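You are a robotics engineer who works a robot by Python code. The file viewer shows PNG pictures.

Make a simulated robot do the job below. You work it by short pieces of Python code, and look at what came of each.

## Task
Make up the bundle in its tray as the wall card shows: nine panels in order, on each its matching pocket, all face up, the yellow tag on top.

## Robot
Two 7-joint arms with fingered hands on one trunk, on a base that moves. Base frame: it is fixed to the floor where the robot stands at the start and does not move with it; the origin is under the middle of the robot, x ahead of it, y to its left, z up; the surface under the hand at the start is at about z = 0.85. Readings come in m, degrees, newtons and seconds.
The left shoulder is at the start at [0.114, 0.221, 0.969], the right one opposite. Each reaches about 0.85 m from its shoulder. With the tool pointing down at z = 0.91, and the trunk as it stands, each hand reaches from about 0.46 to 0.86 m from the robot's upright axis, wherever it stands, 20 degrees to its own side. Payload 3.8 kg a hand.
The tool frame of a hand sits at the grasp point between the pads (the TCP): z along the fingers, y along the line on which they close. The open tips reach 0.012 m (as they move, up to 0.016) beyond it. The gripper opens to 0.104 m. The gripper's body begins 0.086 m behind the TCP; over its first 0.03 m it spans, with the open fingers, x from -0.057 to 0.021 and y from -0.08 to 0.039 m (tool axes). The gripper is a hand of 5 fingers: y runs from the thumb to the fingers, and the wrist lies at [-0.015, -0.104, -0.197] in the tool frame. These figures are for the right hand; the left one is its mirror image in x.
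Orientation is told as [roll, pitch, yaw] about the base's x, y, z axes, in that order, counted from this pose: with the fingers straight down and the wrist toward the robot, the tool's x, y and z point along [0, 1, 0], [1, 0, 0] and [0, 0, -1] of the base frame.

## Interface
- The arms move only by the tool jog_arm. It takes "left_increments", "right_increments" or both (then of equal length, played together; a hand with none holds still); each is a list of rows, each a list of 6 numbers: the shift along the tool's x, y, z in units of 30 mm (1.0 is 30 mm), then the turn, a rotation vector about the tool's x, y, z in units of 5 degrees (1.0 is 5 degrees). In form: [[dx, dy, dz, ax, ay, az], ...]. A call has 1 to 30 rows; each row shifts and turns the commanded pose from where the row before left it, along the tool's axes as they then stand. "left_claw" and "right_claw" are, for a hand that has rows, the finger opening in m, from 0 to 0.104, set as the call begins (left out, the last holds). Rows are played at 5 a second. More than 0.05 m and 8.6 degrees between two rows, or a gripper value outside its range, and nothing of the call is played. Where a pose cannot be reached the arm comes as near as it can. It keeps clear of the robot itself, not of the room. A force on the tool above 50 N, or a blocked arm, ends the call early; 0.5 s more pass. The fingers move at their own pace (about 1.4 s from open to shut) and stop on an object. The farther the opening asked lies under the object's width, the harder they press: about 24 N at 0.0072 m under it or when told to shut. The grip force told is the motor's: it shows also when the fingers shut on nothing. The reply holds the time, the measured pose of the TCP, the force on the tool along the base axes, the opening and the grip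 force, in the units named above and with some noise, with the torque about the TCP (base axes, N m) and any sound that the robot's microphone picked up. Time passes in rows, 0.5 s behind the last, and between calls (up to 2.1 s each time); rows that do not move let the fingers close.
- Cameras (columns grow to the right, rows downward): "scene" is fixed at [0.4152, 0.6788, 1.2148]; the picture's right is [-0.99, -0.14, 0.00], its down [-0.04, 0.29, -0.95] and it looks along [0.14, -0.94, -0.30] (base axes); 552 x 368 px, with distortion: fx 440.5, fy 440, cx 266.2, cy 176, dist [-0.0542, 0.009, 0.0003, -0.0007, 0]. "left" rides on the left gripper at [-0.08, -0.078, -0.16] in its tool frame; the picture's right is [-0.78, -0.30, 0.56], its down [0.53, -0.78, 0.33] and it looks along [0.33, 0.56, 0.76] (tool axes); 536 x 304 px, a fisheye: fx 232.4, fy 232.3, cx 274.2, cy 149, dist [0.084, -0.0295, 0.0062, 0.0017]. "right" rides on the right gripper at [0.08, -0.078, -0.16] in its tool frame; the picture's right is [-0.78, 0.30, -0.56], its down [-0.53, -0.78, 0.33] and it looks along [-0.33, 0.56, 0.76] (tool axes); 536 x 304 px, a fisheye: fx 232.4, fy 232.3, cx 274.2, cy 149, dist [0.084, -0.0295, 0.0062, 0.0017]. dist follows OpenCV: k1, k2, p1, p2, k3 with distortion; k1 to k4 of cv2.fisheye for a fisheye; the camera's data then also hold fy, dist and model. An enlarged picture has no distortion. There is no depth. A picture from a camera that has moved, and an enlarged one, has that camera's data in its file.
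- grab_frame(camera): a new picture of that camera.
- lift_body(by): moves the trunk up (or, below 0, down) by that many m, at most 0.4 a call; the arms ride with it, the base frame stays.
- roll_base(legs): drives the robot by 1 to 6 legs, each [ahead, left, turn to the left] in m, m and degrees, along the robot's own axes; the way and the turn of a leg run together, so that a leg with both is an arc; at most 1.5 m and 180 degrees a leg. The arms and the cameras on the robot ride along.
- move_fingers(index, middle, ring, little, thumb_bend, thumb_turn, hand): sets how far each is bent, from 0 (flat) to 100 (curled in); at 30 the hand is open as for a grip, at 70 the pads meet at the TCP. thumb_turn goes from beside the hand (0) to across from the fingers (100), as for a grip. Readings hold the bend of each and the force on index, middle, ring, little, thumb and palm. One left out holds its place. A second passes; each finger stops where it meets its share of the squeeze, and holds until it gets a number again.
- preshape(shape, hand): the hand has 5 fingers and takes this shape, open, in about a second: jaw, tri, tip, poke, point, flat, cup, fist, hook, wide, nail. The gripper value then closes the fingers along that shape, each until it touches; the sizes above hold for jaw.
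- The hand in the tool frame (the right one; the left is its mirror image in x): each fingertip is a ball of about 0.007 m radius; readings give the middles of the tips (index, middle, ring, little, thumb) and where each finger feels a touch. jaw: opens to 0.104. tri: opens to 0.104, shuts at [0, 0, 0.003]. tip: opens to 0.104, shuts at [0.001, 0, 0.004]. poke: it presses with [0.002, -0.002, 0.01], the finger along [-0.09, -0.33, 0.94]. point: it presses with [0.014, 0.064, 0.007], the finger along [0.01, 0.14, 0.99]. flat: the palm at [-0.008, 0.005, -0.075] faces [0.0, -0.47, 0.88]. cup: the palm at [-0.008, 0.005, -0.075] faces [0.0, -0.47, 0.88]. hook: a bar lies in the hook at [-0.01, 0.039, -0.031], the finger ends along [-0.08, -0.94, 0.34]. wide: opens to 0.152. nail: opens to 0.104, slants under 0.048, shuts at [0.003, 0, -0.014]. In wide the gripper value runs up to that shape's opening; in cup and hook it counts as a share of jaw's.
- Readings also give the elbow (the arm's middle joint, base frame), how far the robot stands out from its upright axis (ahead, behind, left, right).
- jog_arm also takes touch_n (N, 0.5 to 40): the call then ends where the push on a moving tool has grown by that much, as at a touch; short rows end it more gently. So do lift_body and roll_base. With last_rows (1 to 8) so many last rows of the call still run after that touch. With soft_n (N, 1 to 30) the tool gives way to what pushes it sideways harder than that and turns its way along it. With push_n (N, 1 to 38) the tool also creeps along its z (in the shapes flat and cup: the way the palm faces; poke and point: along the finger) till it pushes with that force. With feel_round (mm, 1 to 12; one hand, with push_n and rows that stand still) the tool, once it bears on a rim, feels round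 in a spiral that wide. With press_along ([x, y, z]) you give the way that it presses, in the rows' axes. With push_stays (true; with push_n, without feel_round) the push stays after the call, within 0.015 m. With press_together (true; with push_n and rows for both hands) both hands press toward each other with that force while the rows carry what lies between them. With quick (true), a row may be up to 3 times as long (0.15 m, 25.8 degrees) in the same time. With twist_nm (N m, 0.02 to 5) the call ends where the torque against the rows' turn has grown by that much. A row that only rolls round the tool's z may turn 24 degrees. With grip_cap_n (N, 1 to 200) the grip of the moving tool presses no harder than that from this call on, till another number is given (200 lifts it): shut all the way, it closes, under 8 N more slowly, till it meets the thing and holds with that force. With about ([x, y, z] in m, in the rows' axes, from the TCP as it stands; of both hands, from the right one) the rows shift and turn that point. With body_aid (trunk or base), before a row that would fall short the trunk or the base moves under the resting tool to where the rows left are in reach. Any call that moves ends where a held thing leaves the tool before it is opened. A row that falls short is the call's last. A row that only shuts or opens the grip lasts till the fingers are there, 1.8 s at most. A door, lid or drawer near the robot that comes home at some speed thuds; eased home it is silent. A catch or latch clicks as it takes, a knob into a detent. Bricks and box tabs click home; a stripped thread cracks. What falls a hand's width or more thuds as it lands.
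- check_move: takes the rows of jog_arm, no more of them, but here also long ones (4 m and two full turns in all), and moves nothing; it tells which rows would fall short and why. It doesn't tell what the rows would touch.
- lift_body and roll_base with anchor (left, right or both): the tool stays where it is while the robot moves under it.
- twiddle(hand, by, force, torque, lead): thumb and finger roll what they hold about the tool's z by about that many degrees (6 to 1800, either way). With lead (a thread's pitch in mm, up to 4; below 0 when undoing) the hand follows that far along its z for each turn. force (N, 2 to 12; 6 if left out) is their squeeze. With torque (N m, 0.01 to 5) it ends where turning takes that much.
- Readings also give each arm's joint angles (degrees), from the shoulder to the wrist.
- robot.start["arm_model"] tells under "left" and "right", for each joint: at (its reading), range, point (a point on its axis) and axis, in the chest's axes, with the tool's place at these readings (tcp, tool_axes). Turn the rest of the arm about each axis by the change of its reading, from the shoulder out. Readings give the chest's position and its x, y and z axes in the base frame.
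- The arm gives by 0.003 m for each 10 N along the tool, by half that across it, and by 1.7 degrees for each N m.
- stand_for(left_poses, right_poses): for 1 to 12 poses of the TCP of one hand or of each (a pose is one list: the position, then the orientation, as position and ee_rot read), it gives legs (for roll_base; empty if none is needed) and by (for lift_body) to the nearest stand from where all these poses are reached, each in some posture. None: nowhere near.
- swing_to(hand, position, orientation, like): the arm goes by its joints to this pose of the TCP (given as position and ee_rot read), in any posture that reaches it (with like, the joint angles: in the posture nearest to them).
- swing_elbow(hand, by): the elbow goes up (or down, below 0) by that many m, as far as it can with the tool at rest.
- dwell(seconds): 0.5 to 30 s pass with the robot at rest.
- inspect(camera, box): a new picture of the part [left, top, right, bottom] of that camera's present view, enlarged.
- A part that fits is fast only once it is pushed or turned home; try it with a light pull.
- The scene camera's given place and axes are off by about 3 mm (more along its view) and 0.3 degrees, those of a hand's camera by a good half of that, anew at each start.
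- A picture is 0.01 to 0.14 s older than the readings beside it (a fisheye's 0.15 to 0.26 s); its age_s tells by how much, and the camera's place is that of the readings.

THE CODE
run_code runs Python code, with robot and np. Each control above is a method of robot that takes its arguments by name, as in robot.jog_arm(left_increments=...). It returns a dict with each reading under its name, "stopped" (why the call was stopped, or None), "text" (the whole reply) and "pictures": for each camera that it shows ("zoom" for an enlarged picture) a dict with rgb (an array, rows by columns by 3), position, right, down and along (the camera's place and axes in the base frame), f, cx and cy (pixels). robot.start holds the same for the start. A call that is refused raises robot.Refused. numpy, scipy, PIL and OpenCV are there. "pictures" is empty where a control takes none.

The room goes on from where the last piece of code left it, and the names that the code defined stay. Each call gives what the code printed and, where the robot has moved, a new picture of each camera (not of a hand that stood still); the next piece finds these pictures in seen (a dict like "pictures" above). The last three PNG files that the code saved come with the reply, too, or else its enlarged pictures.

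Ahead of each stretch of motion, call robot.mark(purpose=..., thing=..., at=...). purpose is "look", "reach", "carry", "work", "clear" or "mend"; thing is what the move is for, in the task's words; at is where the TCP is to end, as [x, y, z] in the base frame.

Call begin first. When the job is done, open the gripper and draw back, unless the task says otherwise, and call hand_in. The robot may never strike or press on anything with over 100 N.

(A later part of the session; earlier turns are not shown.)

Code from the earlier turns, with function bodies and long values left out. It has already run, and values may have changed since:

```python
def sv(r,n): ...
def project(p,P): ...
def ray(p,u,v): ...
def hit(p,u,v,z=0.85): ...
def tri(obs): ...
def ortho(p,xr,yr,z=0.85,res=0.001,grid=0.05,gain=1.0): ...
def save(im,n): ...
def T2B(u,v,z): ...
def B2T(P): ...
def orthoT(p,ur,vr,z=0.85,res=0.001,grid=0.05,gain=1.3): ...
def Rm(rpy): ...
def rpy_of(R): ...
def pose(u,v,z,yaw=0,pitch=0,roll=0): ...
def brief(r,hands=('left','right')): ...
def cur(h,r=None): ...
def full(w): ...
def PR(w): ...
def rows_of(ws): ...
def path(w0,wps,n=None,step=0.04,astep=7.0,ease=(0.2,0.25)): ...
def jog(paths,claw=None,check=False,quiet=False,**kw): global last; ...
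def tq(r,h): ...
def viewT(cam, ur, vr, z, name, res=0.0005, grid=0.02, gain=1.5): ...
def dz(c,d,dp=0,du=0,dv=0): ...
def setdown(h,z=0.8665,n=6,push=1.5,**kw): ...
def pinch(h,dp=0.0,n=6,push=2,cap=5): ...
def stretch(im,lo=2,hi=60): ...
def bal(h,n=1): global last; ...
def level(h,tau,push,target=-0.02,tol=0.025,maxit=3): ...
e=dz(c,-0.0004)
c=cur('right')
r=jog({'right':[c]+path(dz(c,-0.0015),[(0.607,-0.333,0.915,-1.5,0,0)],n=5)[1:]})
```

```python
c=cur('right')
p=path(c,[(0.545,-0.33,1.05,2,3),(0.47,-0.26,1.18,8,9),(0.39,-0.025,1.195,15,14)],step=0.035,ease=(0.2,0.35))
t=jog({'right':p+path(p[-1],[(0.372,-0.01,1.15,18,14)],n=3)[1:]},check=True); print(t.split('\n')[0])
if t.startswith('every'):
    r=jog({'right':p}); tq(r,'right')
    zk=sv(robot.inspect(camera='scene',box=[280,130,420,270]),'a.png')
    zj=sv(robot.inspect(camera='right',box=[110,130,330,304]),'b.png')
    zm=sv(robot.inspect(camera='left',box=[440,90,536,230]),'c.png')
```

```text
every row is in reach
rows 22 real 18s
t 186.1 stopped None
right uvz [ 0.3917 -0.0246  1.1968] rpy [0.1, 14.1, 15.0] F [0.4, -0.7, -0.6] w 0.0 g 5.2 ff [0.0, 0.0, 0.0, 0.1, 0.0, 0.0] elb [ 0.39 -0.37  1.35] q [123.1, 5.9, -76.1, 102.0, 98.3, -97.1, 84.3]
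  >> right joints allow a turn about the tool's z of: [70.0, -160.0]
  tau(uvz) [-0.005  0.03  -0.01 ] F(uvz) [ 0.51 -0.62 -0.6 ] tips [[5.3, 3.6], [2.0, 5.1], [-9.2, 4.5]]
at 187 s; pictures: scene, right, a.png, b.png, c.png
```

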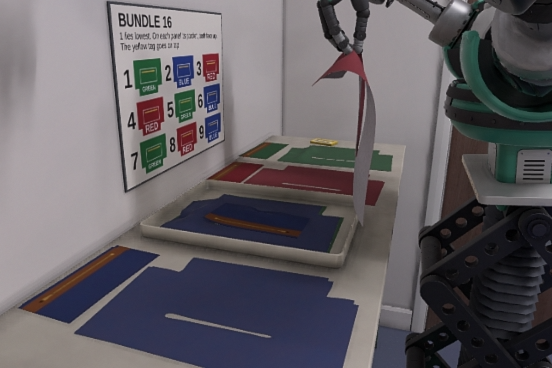

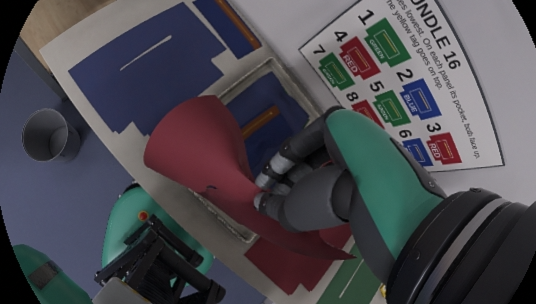

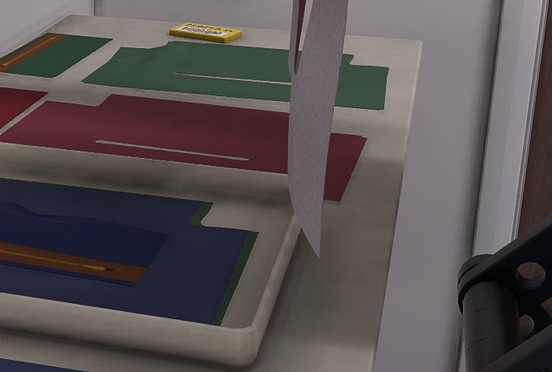

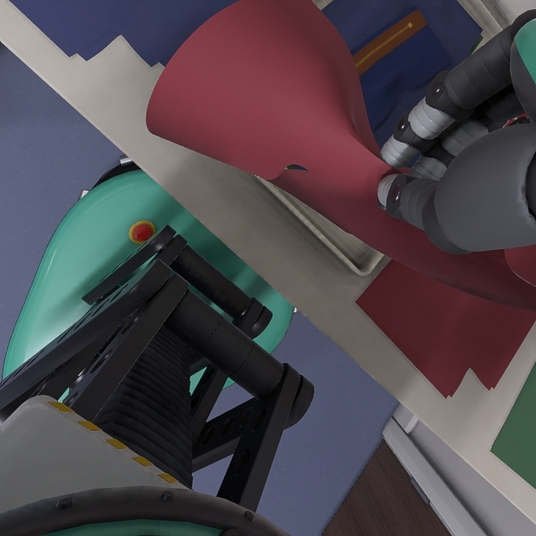

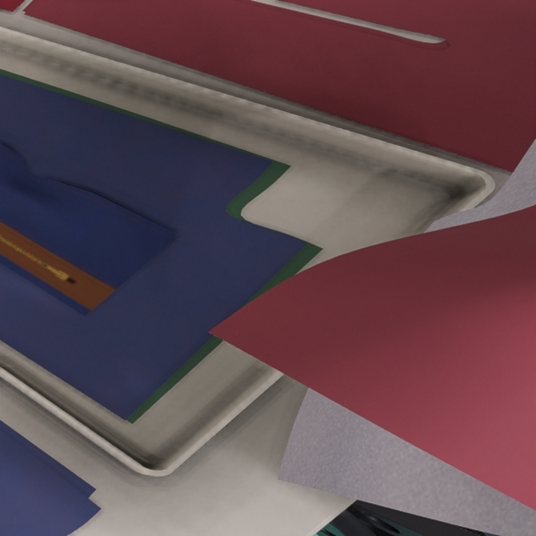

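```python
def corners(h,d):
    for k,o in d.items():
        X,e=tri(o); print(k,B2T(X).round(3),(B2T(X)-cur(h)[:3]).round(3),np.round(e,4))
corners('right',{'near left':[(zk,319,259),(zm,280,478)],'near right':[(zk,289,185),(zm,428,229)]})
```

```text
near left [0.344 0.054 0.917] [-0.048  0.078 -0.28 ] [0.002 0.002]
near right [ 0.38  -0.136  0.896] [-0.012 -0.111 -0.301] [0.0026 0.0026]
at 187 s; pictures: none, as the robot has not moved
```

```python
c=cur('right')
p=path(c,[(0.376,-0.010,1.18,7,15),(0.376,-0.010,1.155,6,15),(0.42,-0.014,1.135,4,13),(0.475,-0.022,1.09,1,9),(0.53,-0.032,1.03,-2,6)],step=0.02,ease=(0.15,0.2))
t=jog({'right':p},check=True); print(t.split('\n')[0])
if t.startswith('every'):
    r=jog({'right':p}); tq(r,'right')
    zk=sv(robot.inspect(camera='scene',box=[130,60,430,280]),'b.png')
    q=viewT('right',(0.30,0.62),(-0.22,0.12),0.875,'a.png')
```

```text
every row is in reach
rows 15 real 15s
t 190.4 stopped None
right uvz [ 0.5281 -0.0315  1.0297] rpy [0.0, 6.1, -2.0] F [-1.1, -0.2, 0.0] w 0.0 g 5.2 ff [0.0, 0.1, 0.0, 0.0, 0.0, 0.1] elb [ 0.42 -0.37  1.29] q [112.9, 5.0, -100.4, 97.5, 75.7, -81.6, 96.9]
  >> right joints allow a turn about the tool's z of: [80.0, -170.0]
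  tau(uvz) [ 0.    0.   -0.04] F(uvz) [-1.05 -0.38  0.  ] tips [[5.3, 3.6], [2.0, 5.1], [-9.2, 4.5]]
at 191 s; pictures: scene, right, b.png, a.png
```

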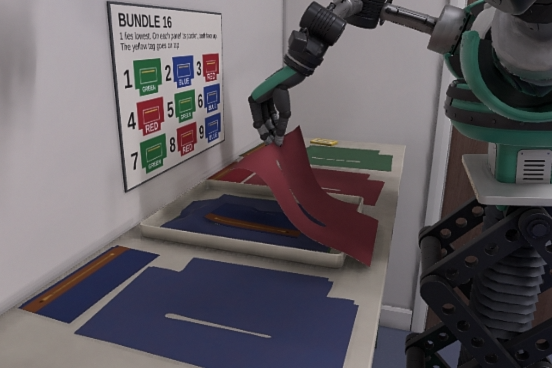

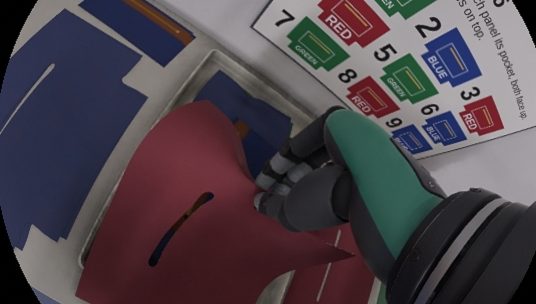

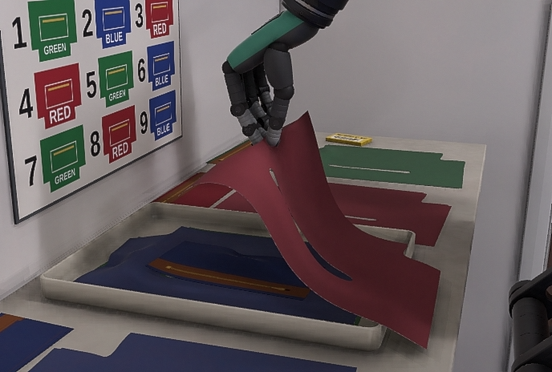

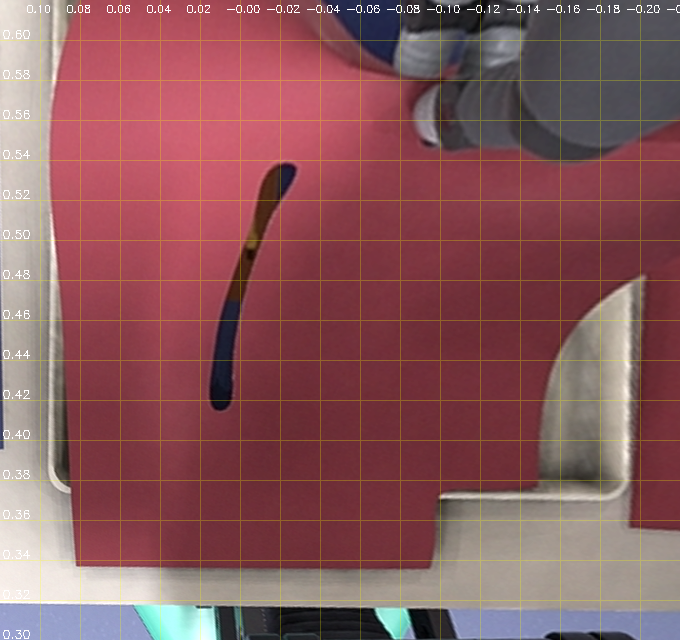

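```python
c=cur('right')
p=path(c,[(0.59,-0.046,0.975,1,-4,0),(0.643,-0.05,0.925,2,-16,0)],step=0.02,ease=(0.2,0.3))
r=jog({'right':p}); tq(r,'right')
zk=sv(robot.inspect(camera='scene',box=[130,120,380,280]),'b.png')
q=viewT('left',(0.33,0.79),(-0.22,0.12),0.862,'a.png')
```

```text
rows 10 real 23s
t 193.0 stopped None
right uvz [ 0.6461 -0.0514  0.9235] rpy [-0.2, -16.0, 1.9] F [-0.6, 0.5, -1.4] w 0.0 g 5.0 ff [0.0, 0.0, 0.1, 0.0, 0.0, 0.0] elb [ 0.43 -0.36  1.22] q [101.6, 3.5, -116.4, 89.6, 39.4, -68.4, 106.3]
  >> right joints allow a turn about the tool's z of: [80.0, -60.0]
  tau(uvz) [-0.006 -0.021  0.02 ] F(uvz) [-0.68  0.39 -1.4 ] tips [[5.3, 3.6], [2.0, 5.1], [-9.2, 4.5]]
at 193 s; pictures: scene, right, b.png, a.png
```

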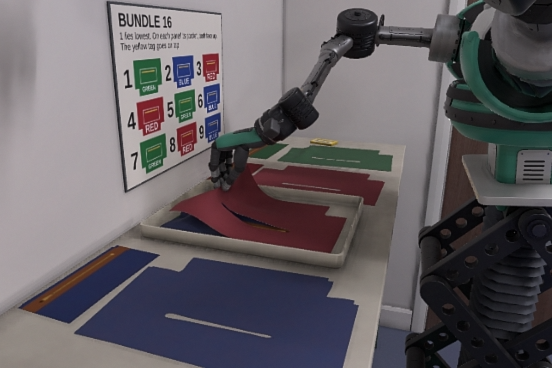

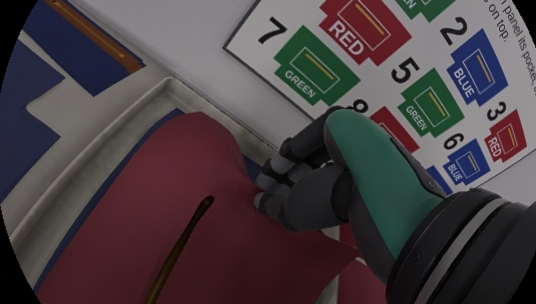

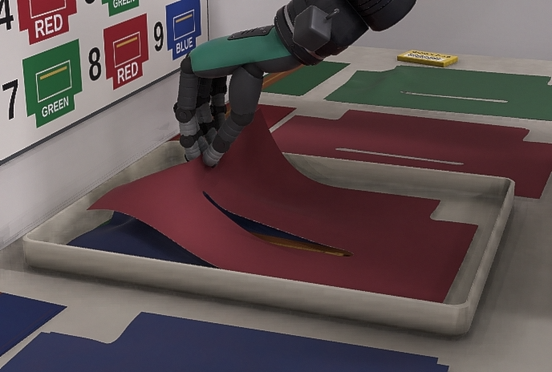

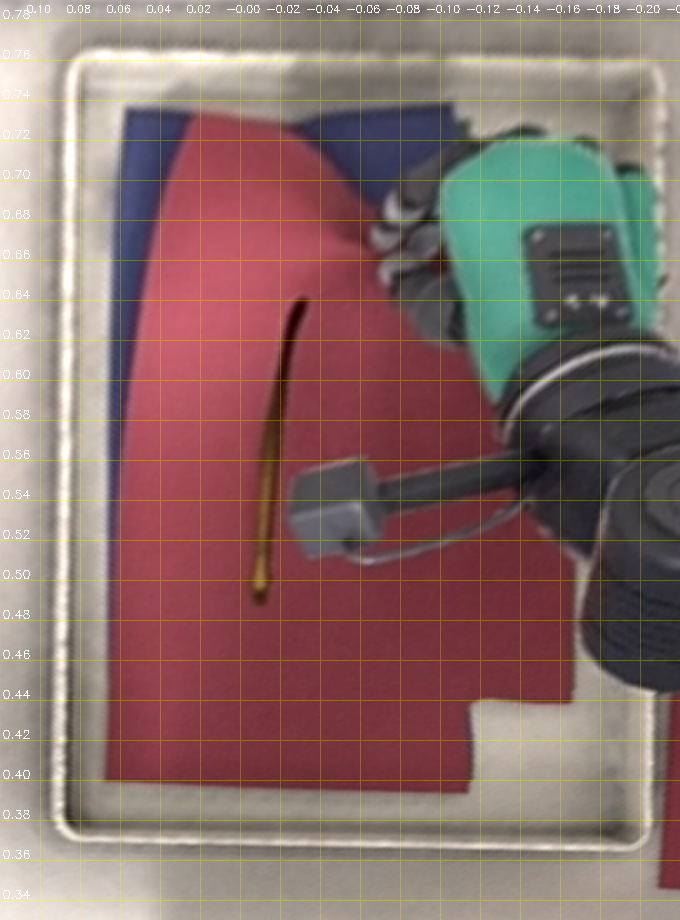

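```python
c=cur('right')
r=jog({'right':path(c,[(0.653,-0.047,0.912,2,-18,0)],n=2)},quiet=True)
robot.mark(purpose='reach',thing='red pocket',at=list(T2B(0.728,-0.333,0.865)))
c=cur('right')
p=path(c,[(0.66,-0.07,0.945,1,-12,0),(0.70,-0.25,0.94,0,-3,0),(0.724,-0.325,0.905,-1.5,-0.2,0),(0.728,-0.333,0.873,-1.5,-0.2,0)],step=0.035,ease=(0.2,0.35))
t=jog({'right':p},check=True); print(t.split('\n')[0])
if t.startswith('every'):
    r=jog({'right':[c]*3+p},claw={'right':0.037}); tq(r,'right')
    q=viewT('left',(0.33,0.79),(-0.22,0.12),0.864,'a.png')
    q=viewT('right',(0.66,0.81),(-0.47,-0.20),0.853,'c.png',res=0.0003,gain=1.8)
    zk=sv(robot.inspect(camera='scene',box=[130,120,380,280]),'b.png')
```

```text
every row is in reach
rows 17 real 14s
t 198.4 stopped None
right uvz [ 0.7256 -0.3351  0.8764] rpy [-0.2, -0.2, -1.7] F [0.9, 0.3, 0.0] w 0.037 g 0.1 ff [0.1, 0.1, 0.0, 0.0, 0.1, 0.0] elb [ 0.38 -0.53  1.2 ] q [99.3, 38.0, -117.6, 83.6, 58.5, -44.5, 68.0]
  >> right joints allow a turn about the tool's z of: [90.0, -20.0]
  tau(uvz) [-0.013  0.018  0.01 ] F(uvz) [0.84 0.45 0.  ] tips [[26.1, 4.3], [25.0, 3.7], [-27.7, 2.9]]
at 198 s; pictures: scene, right, a.png, c.png, b.png
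```

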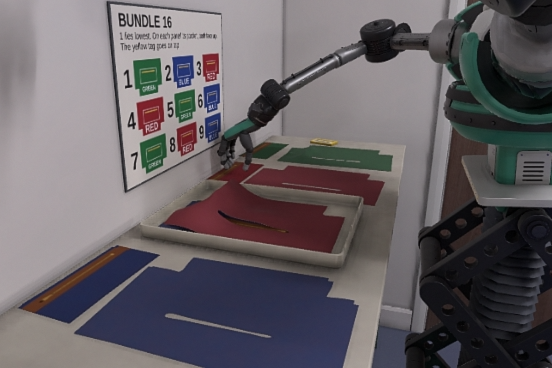

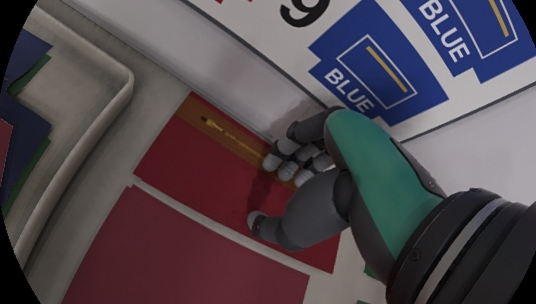

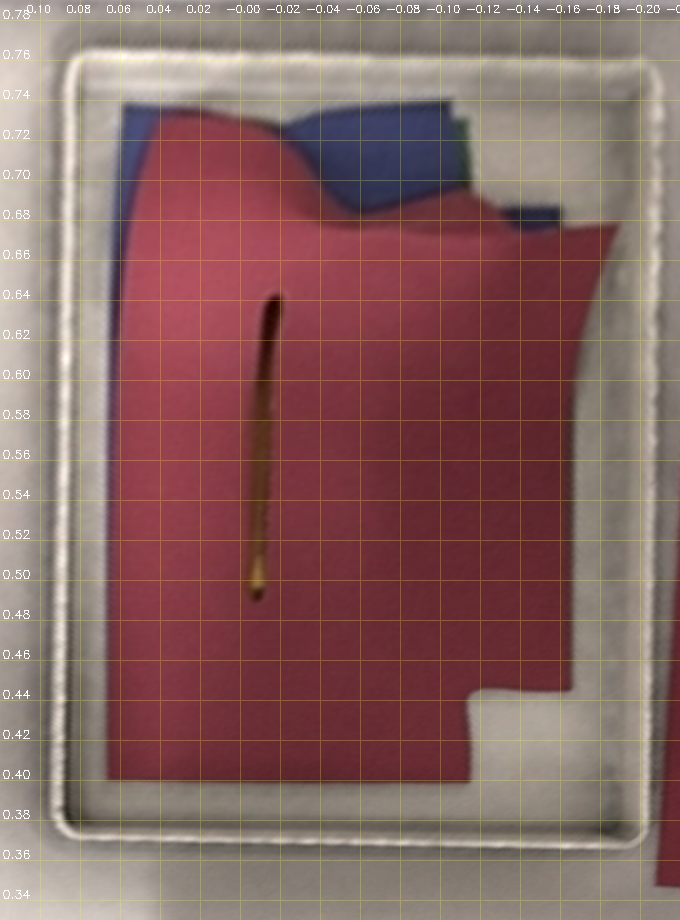

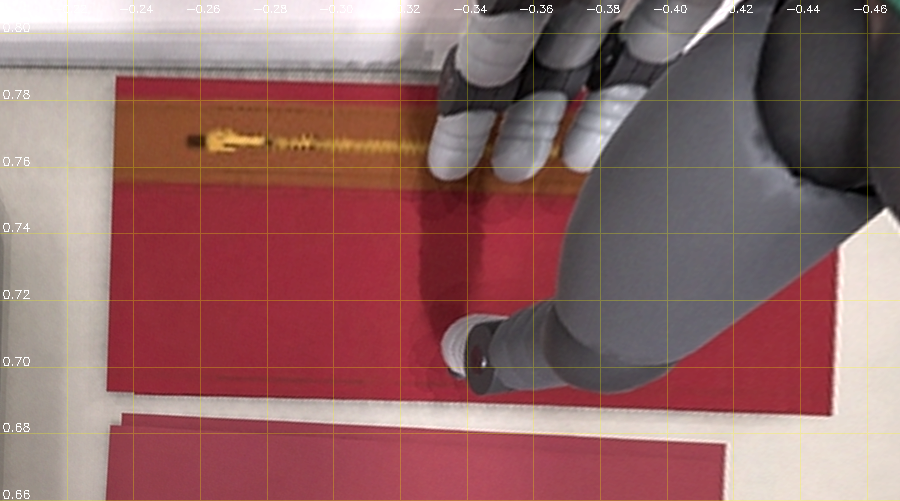

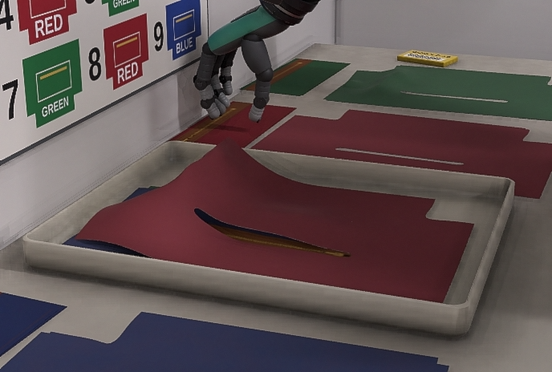

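```python
zk=sv(robot.inspect(camera='scene',box=[155,170,275,245]),'a.png')
zm=sv(robot.inspect(camera='left',box=[360,70,470,170]),'b.png')
zj=sv(robot.inspect(camera='right',box=[0,20,110,220]),'c.png')
```

```text
at 198 s; pictures: a.png, b.png, c.png
```

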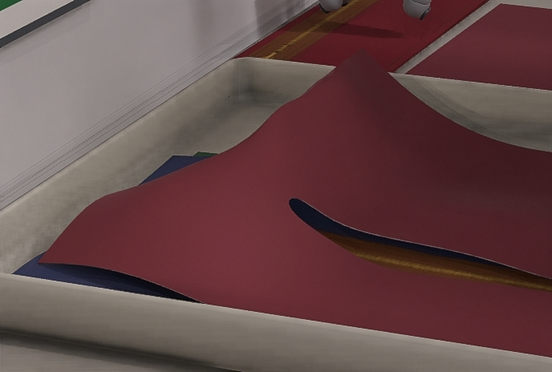

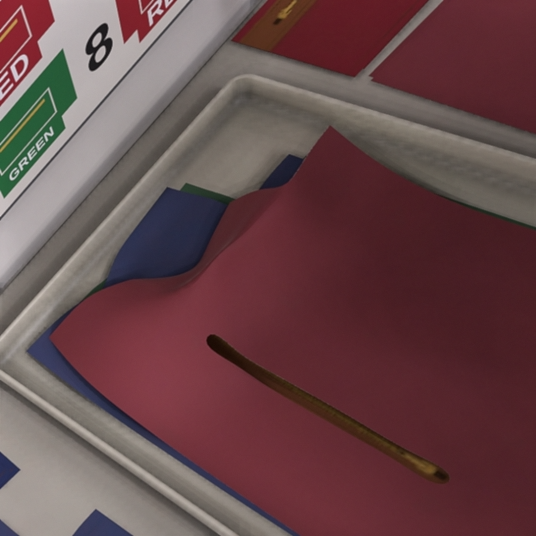

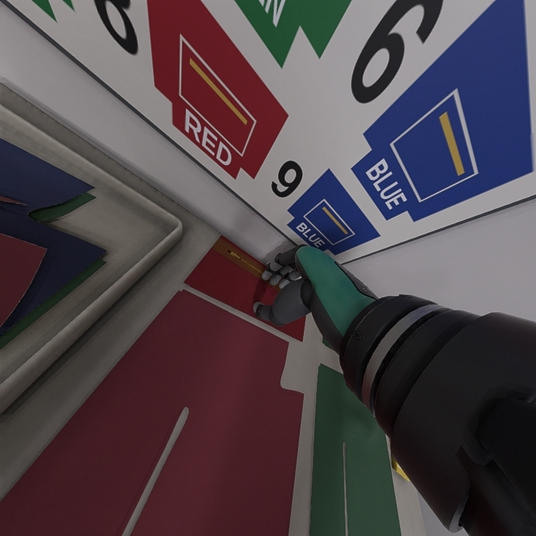

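```python
for k,o in {'tab far corner':[(zk,358,50),(zm,330,127)],'far left corner':[(zk,39,262),(zm,51,339)],'slit end':[(zk,291,200),(zm,210,336)],'blue far right':[(zk,173,156),(zm,168,187)],'blue far left':[(zk,14,274),(zm,27,350)],'tab corner r':[(zj,47,249),(zm,330,127)]}.items():
    X,e=tri(o); print(k,B2T(X).round(3),np.round(e,4))
for uv in [(231,200),(196,269),(150,280),(100,290),(282,186)]:
    print(uv,B2T(hit(zm,*uv,0.868)).round(3))
```

```text
tab far corner [ 0.665 -0.161  0.907] [0.003 0.003]
far left corner [0.73  0.042 0.866] [0.0028 0.0028]
slit end [ 0.636 -0.011  0.887] [0.002 0.002]
blue far right [ 0.743 -0.106  0.86 ] [0.0027 0.0027]
blue far left [0.736 0.059 0.868] [0.0001 0.0001]
tab corner r [ 0.664 -0.165  0.903] [0.0011 0.0011]
(231, 200) [ 0.693 -0.112  0.868]
(196, 269) [ 0.678 -0.056  0.868]
(150, 280) [ 0.699 -0.034  0.868]
(100, 290) [ 0.723 -0.01   0.868]
(282, 186) [ 0.672 -0.135  0.868]
at 198 s; pictures: none, as the robot has not moved
```

```python
robot.mark(purpose='mend',thing='red panel',at=list(T2B(0.663,-0.075,0.879)))
c=cur('right')
p=path(c,[(0.71,-0.30,0.925,-1,2,0),(0.675,-0.12,0.945,0,10,0),(0.657,-0.075,0.92,0,12,0),(0.627,-0.075,0.883,0,12,0)],step=0.028,ease=(0.15,0.45))
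t=jog({'right':p},check=True); print(t.split('\n')[0])
if t.startswith('every'):
    r=jog({'right':p},claw={'right':0.06}); tq(r,'right')
    zk=sv(robot.inspect(camera='scene',box=[155,160,295,255]),'a.png')
    q=viewT('right',(0.55,0.79),(-0.22,0.12),0.864,'b.png',gain=1.8)
```

```text
every row is in reach
rows 18 real 8s
t 202.3 stopped None
right uvz [ 0.6286 -0.073   0.8805] rpy [-0.1, 11.9, -0.1] F [-0.1, 0.2, -0.1] w 0.0591 g 0.0 ff [0.0, 0.0, 0.0, 0.0, 0.1, 0.0] elb [ 0.43 -0.37  1.2 ] q [97.0, 4.2, -111.3, 74.4, 71.8, -63.5, 79.3]
  >> right joints allow a turn about the tool's z of: [50.0, -100.0]
  tau(uvz) [-0.028 -0.015 -0.01 ] F(uvz) [-0.13  0.18 -0.1 ] tips [[37.5, 4.3], [37.3, 4.5], [-37.9, 2.9]]
at 202 s; pictures: scene, right, a.png, b.png
```

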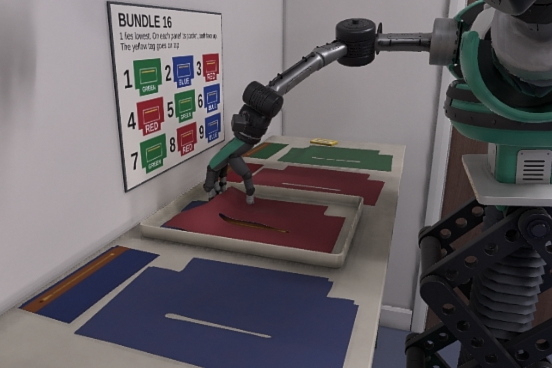

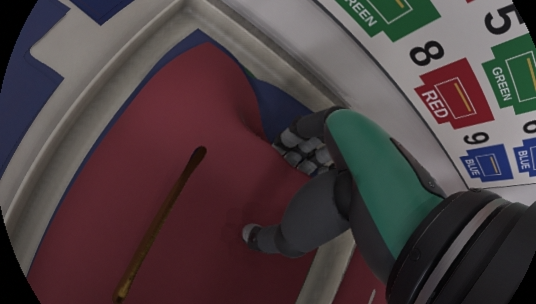

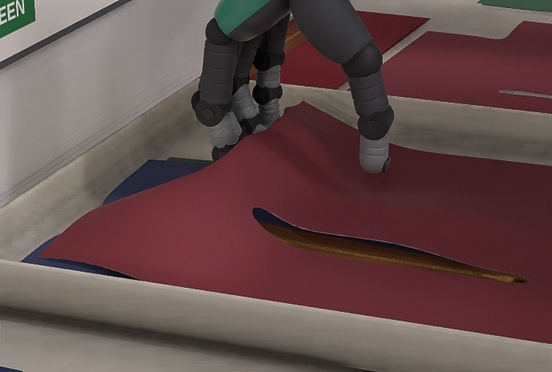

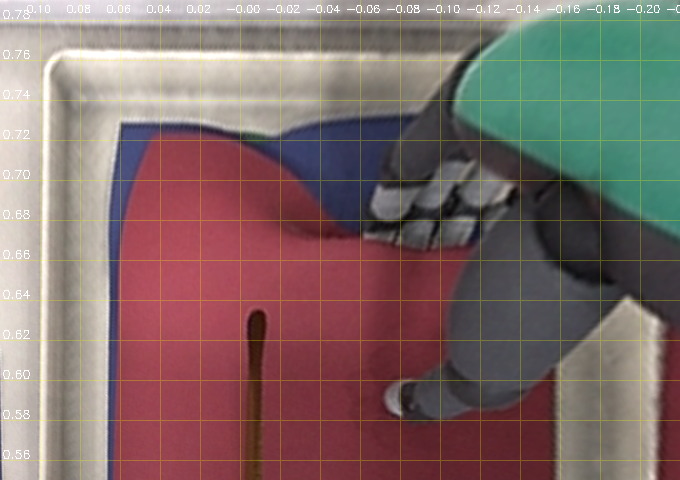

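```python
zm=sv(robot.inspect(camera='left',box=[385,65,455,135]),'b.png')
zj=sv(robot.inspect(camera='right',box=[230,90,340,200]),'c.png')
zk=sv(robot.inspect(camera='scene',box=[185,175,250,220]),'a.png')
```

```text
at 202 s; pictures: b.png, c.png, a.png
```

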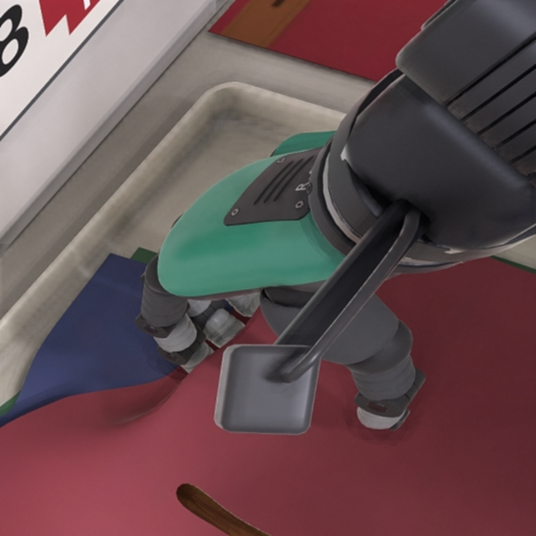

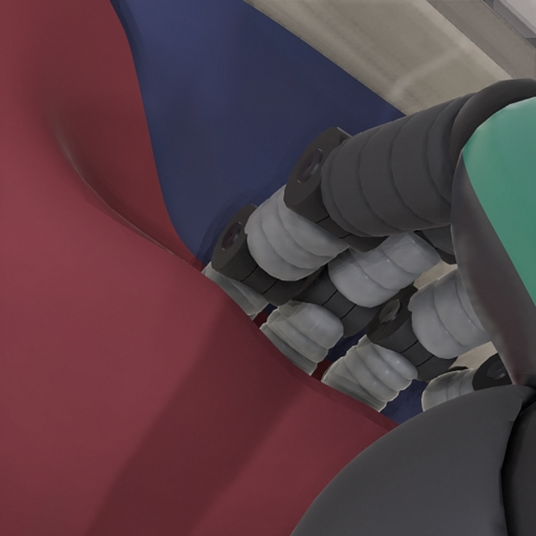

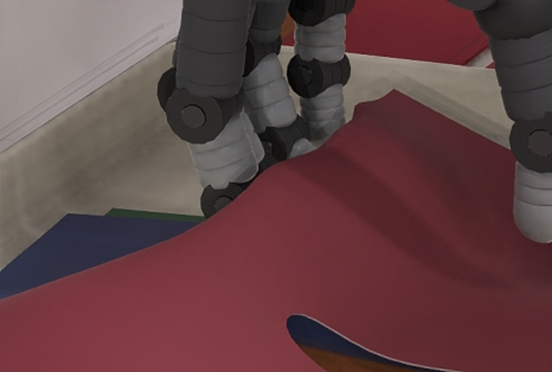

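```python
c=cur('right'); e=dz(c,-0.002)
r=jog({'right':[c,e]+[e]*4+path(e,[dz(e,0,du=0.02)],n=4)[1:]},push_n=1.5); tq(r,'right')
zk=sv(robot.inspect(camera='scene',box=[155,160,295,255]),'a.png')
zj=sv(robot.inspect(camera='right',box=[180,60,360,230]),'c.png')
```

```text
rows 9 real 9s
t 204.6 stopped None
right uvz [ 0.6476 -0.0732  0.8756] rpy [0.0, 11.9, -0.1] F [-1.2, 0.3, 2.0] w 0.0583 g 0.1 ff [0.0, 0.0, 0.1, 0.0, 0.0, 0.0] elb [ 0.43 -0.36  1.19] q [95.1, 2.4, -110.6, 68.2, 72.4, -62.3, 75.0]
  >> right joints allow a turn about the tool's z of: [50.0, -90.0]
  tau(uvz) [ 0.015 -0.089  0.03 ] F(uvz) [-1.23  0.09  2.  ] tips [[36.5, 4.2], [37.3, 4.5], [-37.9, 2.9]]
at 205 s; pictures: scene, right, a.png, c.png
```

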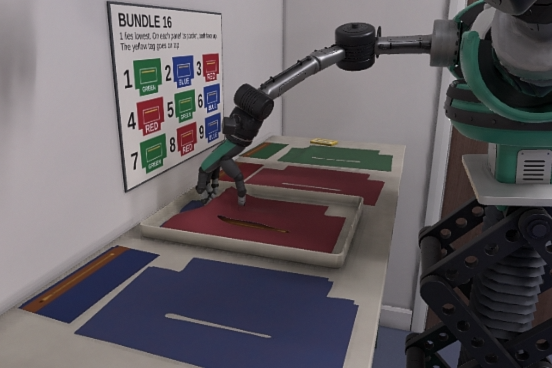

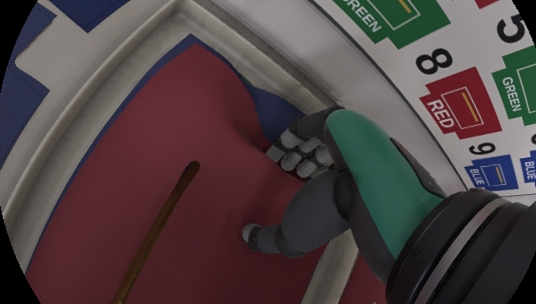

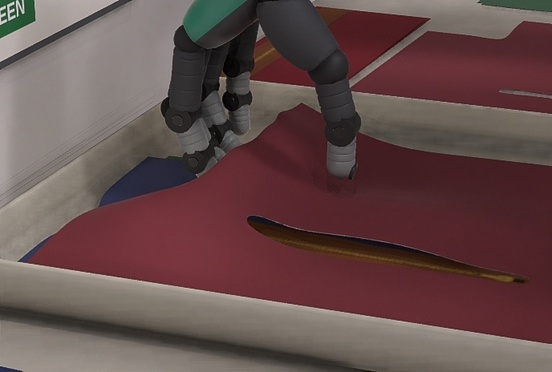

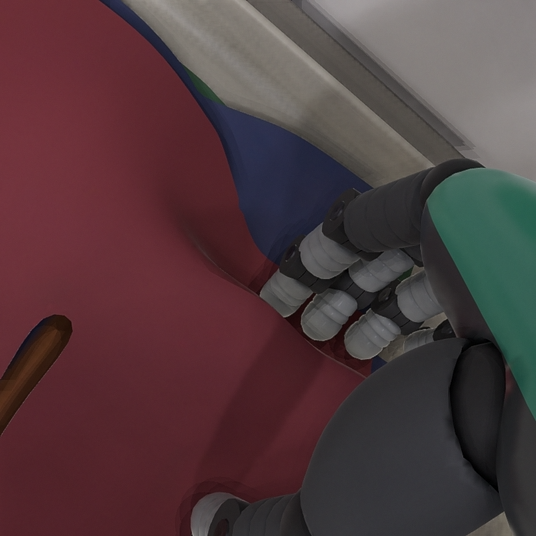

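```python
q=viewT('left',(0.33,0.79),(-0.22,0.12),0.86,'a.png')
q=viewT('right',(0.55,0.79),(-0.22,0.12),0.862,'b.png',gain=1.8)
```

```text
at 205 s; pictures: a.png, b.png
```

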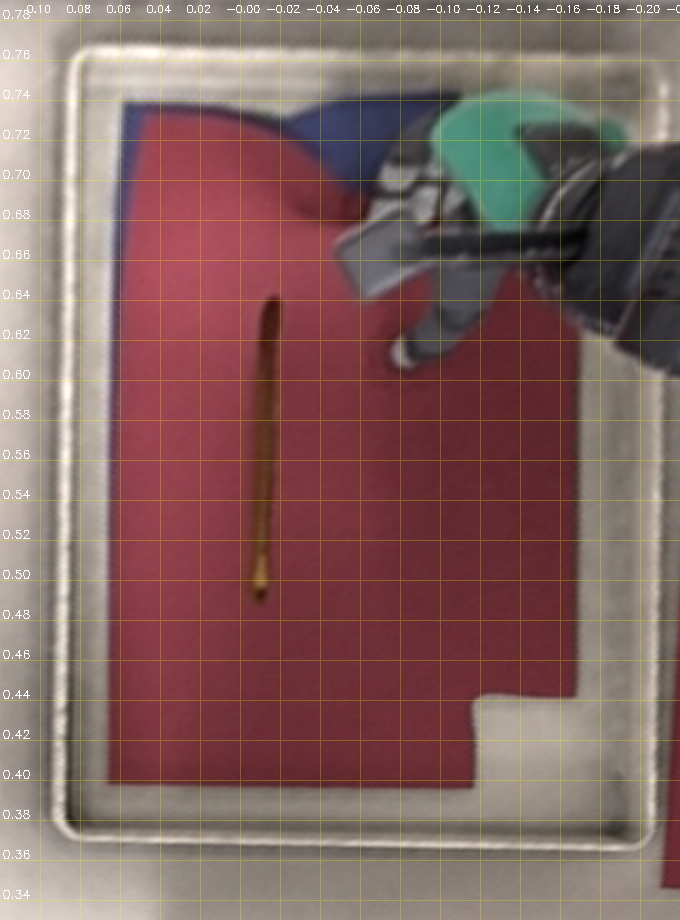

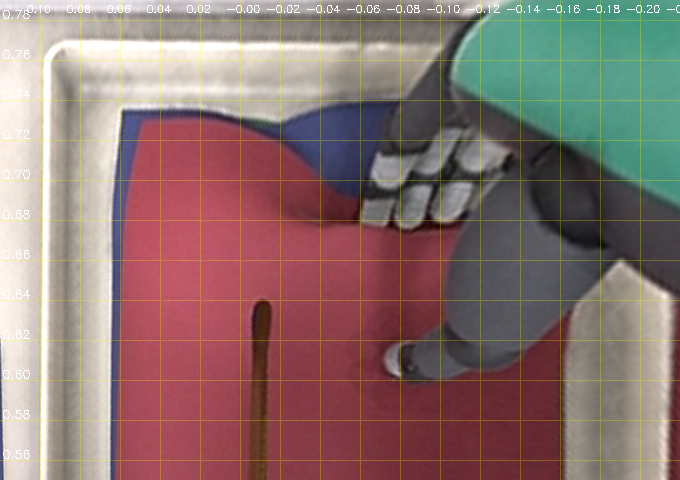

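```python
c=cur('right'); e=dz(c,0.0003,-4,du=0.036)
r=jog({'right':path(c,[e],n=7)},push_n=1); tq(r,'right')
c=dz(cur('right'),-0.0005)
r=jog({'right':path(c,[(0.685,-0.085,0.915,0,3,0)],n=3)})
zk=sv(robot.inspect(camera='scene',box=[135,160,365,275]),'b.png')
q=viewT('left',(0.33,0.79),(-0.22,0.12),0.86,'a.png')
```

```text
rows 7 real 10s
t 206.5 stopped None
right uvz [ 0.6824 -0.0733  0.8727] rpy [-0.2, 8.1, 0.0] F [-0.7, -0.1, 0.3] w 0.0594 g 0.1 ff [0.0, 0.1, 0.0, 0.1, 0.1, 0.0] elb [ 0.43 -0.34  1.18] q [93.3, -0.3, -110.7, 60.5, 69.8, -59.4, 72.3]
  >> right joints allow a turn about the tool's z of: [40.0, -80.0]
  tau(uvz) [ 0.028 -0.046 -0.03 ] F(uvz) [-0.67 -0.22  0.3 ] tips [[36.2, 4.1], [37.3, 4.5], [-37.9, 2.9]]
rows 3 real 3s
t 207.6 stopped None
right uvz [ 0.6866 -0.0843  0.9145] rpy [0.1, 3.1, 0.0] F [0.1, -1.3, -0.1] w 0.0594 g 0.1 ff [0.0, 0.0, 0.0, 0.1, 0.0, 0.0] elb [ 0.43 -0.37  1.21] q [98.3, 4.9, -110.0, 70.6, 65.2, -61.1, 78.1]
  >> right joints allow a turn about the tool's z of: [50.0, -90.0]
at 208 s; pictures: scene, right, b.png, a.png
```

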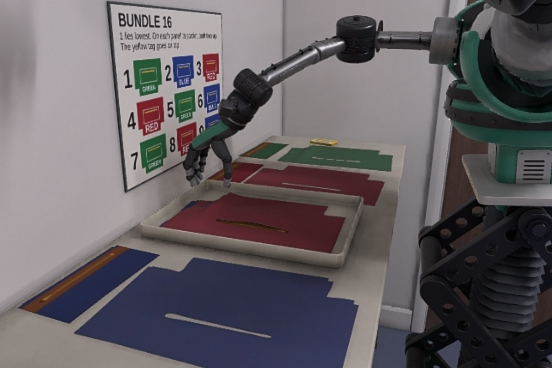

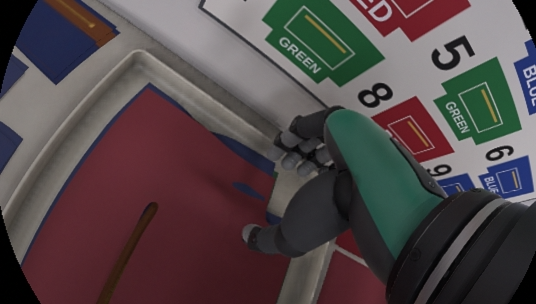

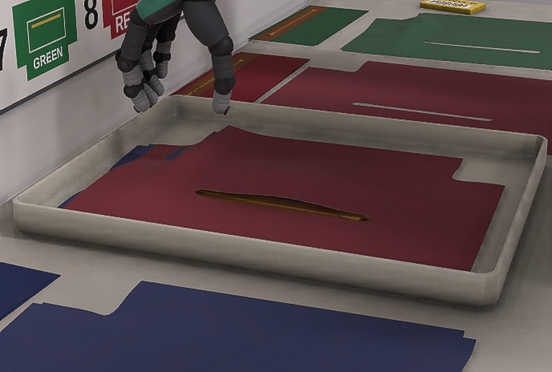

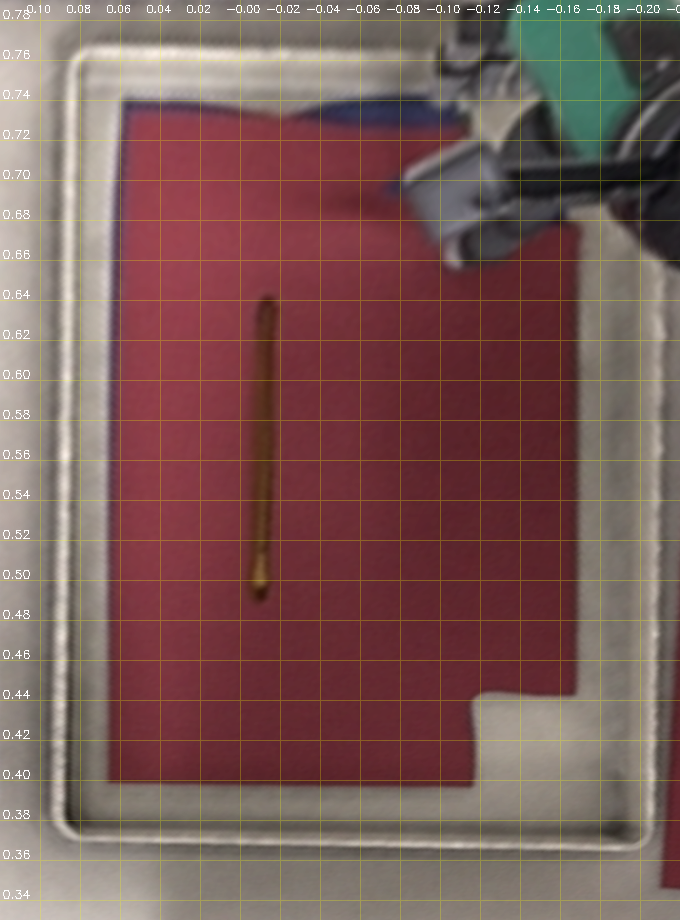

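```python
robot.mark(purpose='reach',thing='red pocket',at=list(T2B(0.729,-0.333,0.864)))
c=cur('right')
p=path(c,[(0.705,-0.22,0.93,-0.5,1,0),(0.725,-0.32,0.905,-1.5,-0.1,0),(0.729,-0.333,0.872,-1.5,-0.1,0)],step=0.035,ease=(0.2,0.4))
r=jog({'right':p},claw={'right':0.037})
r=setdown('right',z=0.866,push=2.5,n=5,pitch=-0.1,roll=0,yaw=-1.5,u=0.729,v=-0.333)
tau,F=bal('right')
```

```text
rows 11 real 4s
t 210.2 stopped None
right uvz [ 0.7259 -0.3351  0.8727] rpy [0.0, -0.1, -1.6] F [-0.7, 0.0, 0.5] w 0.0374 g 0.1 ff [0.0, 0.1, 0.0, 0.1, 0.1, 0.0] elb [ 0.38 -0.53  1.2 ] q [99.1, 37.6, -118.1, 83.0, 58.7, -43.8, 68.1]
  >> right joints allow a turn about the tool's z of: [90.0, -20.0]
rows 8 real 5s
t 211.9 stopped None
right uvz [ 0.7287 -0.3319  0.864 ] rpy [0.0, -0.2, -1.6] F [-0.4, -0.6, 2.1] w 0.0387 g 0.0 ff [0.1, 0.1, 0.1, 0.1, 0.1, 0.1] elb [ 0.39 -0.53  1.2 ] q [97.7, 36.4, -117.8, 81.2, 58.1, -43.1, 68.3]
  >> left_mean force: [0.18, 0.2, 0.04]
  >> right_mean force: [-0.4, -0.33, 2.7]
  >> right joints allow a turn about the tool's z of: [90.0, -20.0]
  tau(uvz) [-0.002  0.071  0.03 ] F(uvz) [-0.29 -0.66  2.1 ] tips [[25.7, 3.9], [25.7, 3.7], [-26.3, 3.1]]
tau_v [np.float64(0.071), np.float64(0.026)] Fz [2.1, 3.17] pitch -0.2
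at 212 s; pictures: scene, right
```

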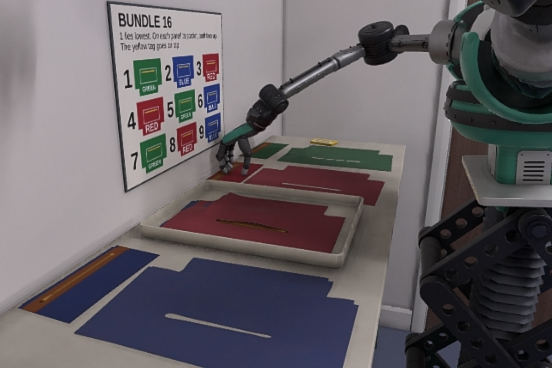

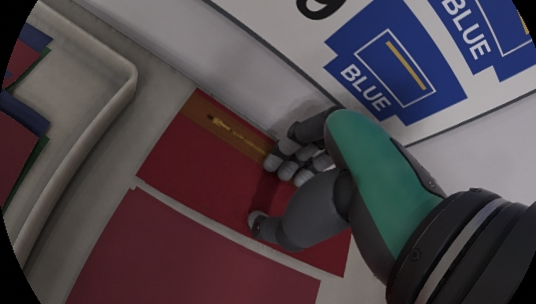

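```python
def level(h,tau,push,target=-0.015,tol=0.025,maxit=2,gain=3.0):
    for i in range(maxit):
        if abs(tau-target)<=tol: break
        dp=float(np.clip(gain*(tau-target),-0.4,0.4))
        c=cur(h); e=dz(c,0,dp)
        jog({h:[c,e,e,e]},push_n=push,quiet=True); print('dp',round(dp,2),end=' ')
        tau,F=bal(h)
    return tau
tau=level('right',tau,2.3,maxit=1)
```

```text
dp 0.19 tau_v [np.float64(-0.016), np.float64(0.053)] Fz [0.6, 0.18] pitch -0.2
at 214 s; pictures: scene
```

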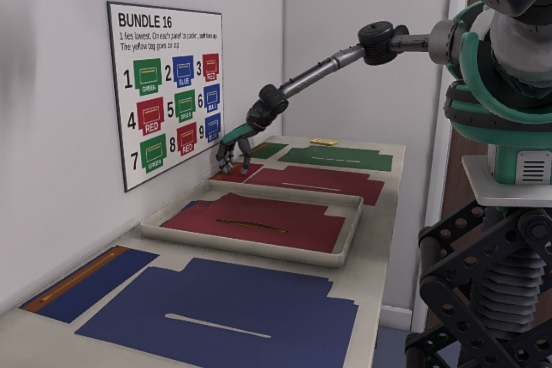

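```python
c=cur('right')
r=jog({'right':[c]*4},push_n=2.5); tq(r,'right')
tau,F=bal('right')
```

```text
rows 3 real 5s
t 215.3 stopped None
right uvz [ 0.7289 -0.3317  0.8643] rpy [0.0, -0.2, -1.6] F [0.0, -1.2, 5.9] w 0.0367 g 0.0 ff [0.0, 0.1, 0.1, 0.1, 0.1, 0.0] elb [ 0.39 -0.53  1.2 ] q [97.6, 36.4, -117.7, 81.1, 58.1, -43.1, 68.3]
  >> left_mean force: [0.3, 0.16, 0.15]
  >> right_mean force: [0.13, -0.42, 2.78]
  >> right joints allow a turn about the tool's z of: [90.0, -20.0]
  tau(uvz) [-0.005  0.09  -0.02 ] F(uvz) [ 0.2  -1.18  5.9 ] tips [[26.2, 4.3], [26.0, 3.9], [-26.0, 3.3]]
tau_v [np.float64(0.09), np.float64(0.112)] Fz [5.9, 5.09] pitch -0.1
at 216 s; pictures: scene
```

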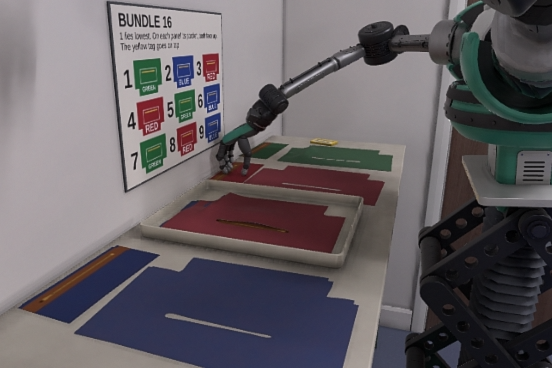

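```python
def trim(h,d,dp):
    c=cur(h); e=dz(c,d,dp)
    jog({h:[c,e,e]},quiet=True); return bal(h)
tau,F=trim('right',0.0007,0.25)
```

```text
tau_v [np.float64(-0.005), np.float64(-0.003)] Fz [2.6, 1.99] pitch 0.0
at 217 s; pictures: scene
```

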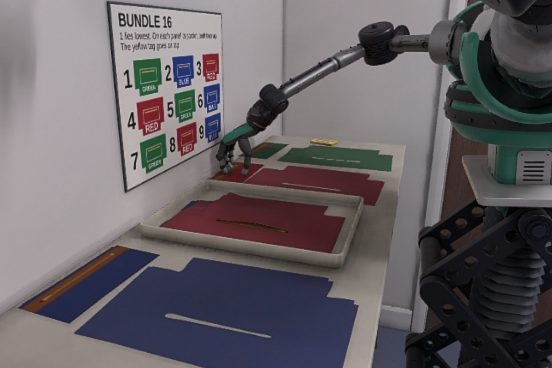

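```python
robot.mark(purpose='work',thing='red pocket',at=list(T2B(0.729,-0.332,0.864)))
r=pinch('right',dp=0.05,push=3,n=6)
zk=sv(robot.inspect(camera='scene',box=[195,135,295,200]),'b.png')
zj=sv(robot.inspect(camera='right',box=[110,70,360,300]),'c.png')
```

```text
rows 6 real 7s
t 219.1 stopped None
right uvz [ 0.7287 -0.3321  0.8638] rpy [0.3, 0.1, -1.6] F [-0.1, 0.0, 5.3] w 0.0001 g 0.4 ff [0.0, 0.0, 0.0, 0.0, 0.0, 0.0] elb [ 0.38 -0.52  1.2 ] q [97.5, 36.8, -117.4, 81.3, 58.8, -42.9, 67.6]
  >> left_mean force: [0.07, 0.07, -0.12]
  >> right_mean force: [-0.44, 0.17, 3.55]
  >> right joints allow a turn about the tool's z of: [90.0, -20.0]
  tau(uvz) [0.003 0.041 0.01 ] F(uvz) [-0.1  -0.02  5.3 ] tips [[3.4, 4.1], [1.1, 3.7], [-7.5, 3.5]]
at 219 s; pictures: scene, right, b.png, c.png
```

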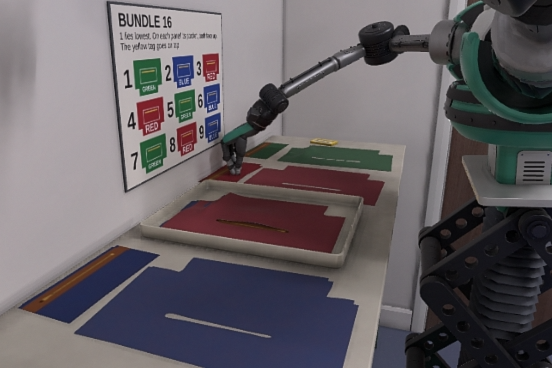

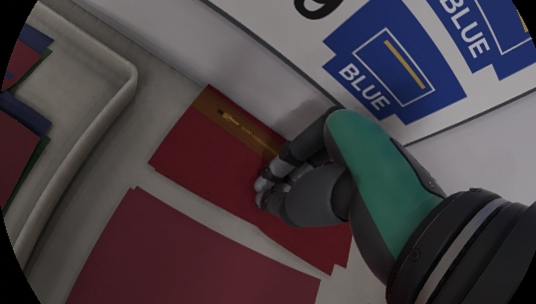

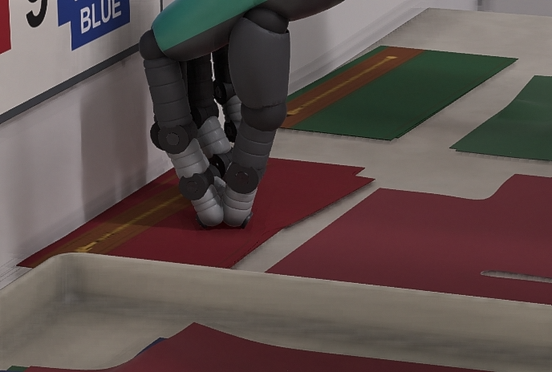

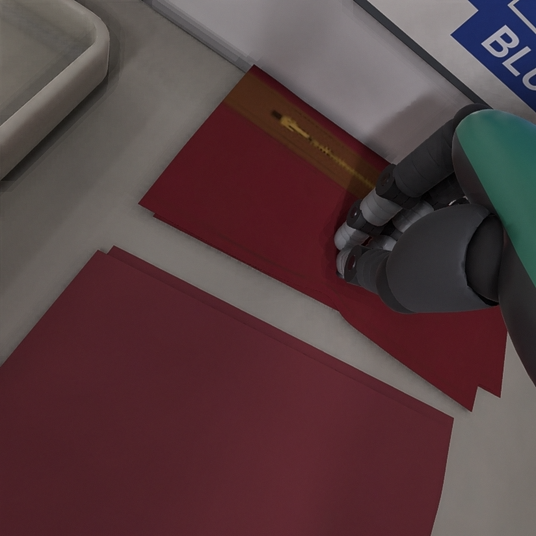

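```python
zk=sv(robot.inspect(camera='scene',box=[210,150,265,187]),'a.png')
c=dz(cur('right'),-0.002)
r=jog({'right':path(c,[(0.727,-0.332,0.885,-1.5,0,0)],n=4)}); tq(r,'right')
zk=sv(robot.inspect(camera='scene',box=[195,135,295,200]),'b.png')
zj=sv(robot.inspect(camera='right',box=[110,70,360,300]),'c.png')
```

```text
rows 4 real 5s
t 220.5 stopped None
right uvz [ 0.7255 -0.3314  0.8863] rpy [-0.2, 0.0, -1.5] F [0.5, -0.1, -0.3] w 0.0001 g 5.5 ff [0.1, 0.1, 0.0, 0.1, 0.1, 0.0] elb [ 0.38 -0.53  1.21] q [99.8, 38.1, -116.4, 83.8, 59.9, -45.7, 66.5]
  >> right joints allow a turn about the tool's z of: [90.0, -30.0]
  tau(uvz) [-0.005 -0.031  0.   ] F(uvz) [ 0.51 -0.01 -0.3 ] tips [[4.4, 3.9], [3.5, 4.9], [-6.2, 4.4]]
at 221 s; pictures: scene, right, a.png, b.png, c.png
```

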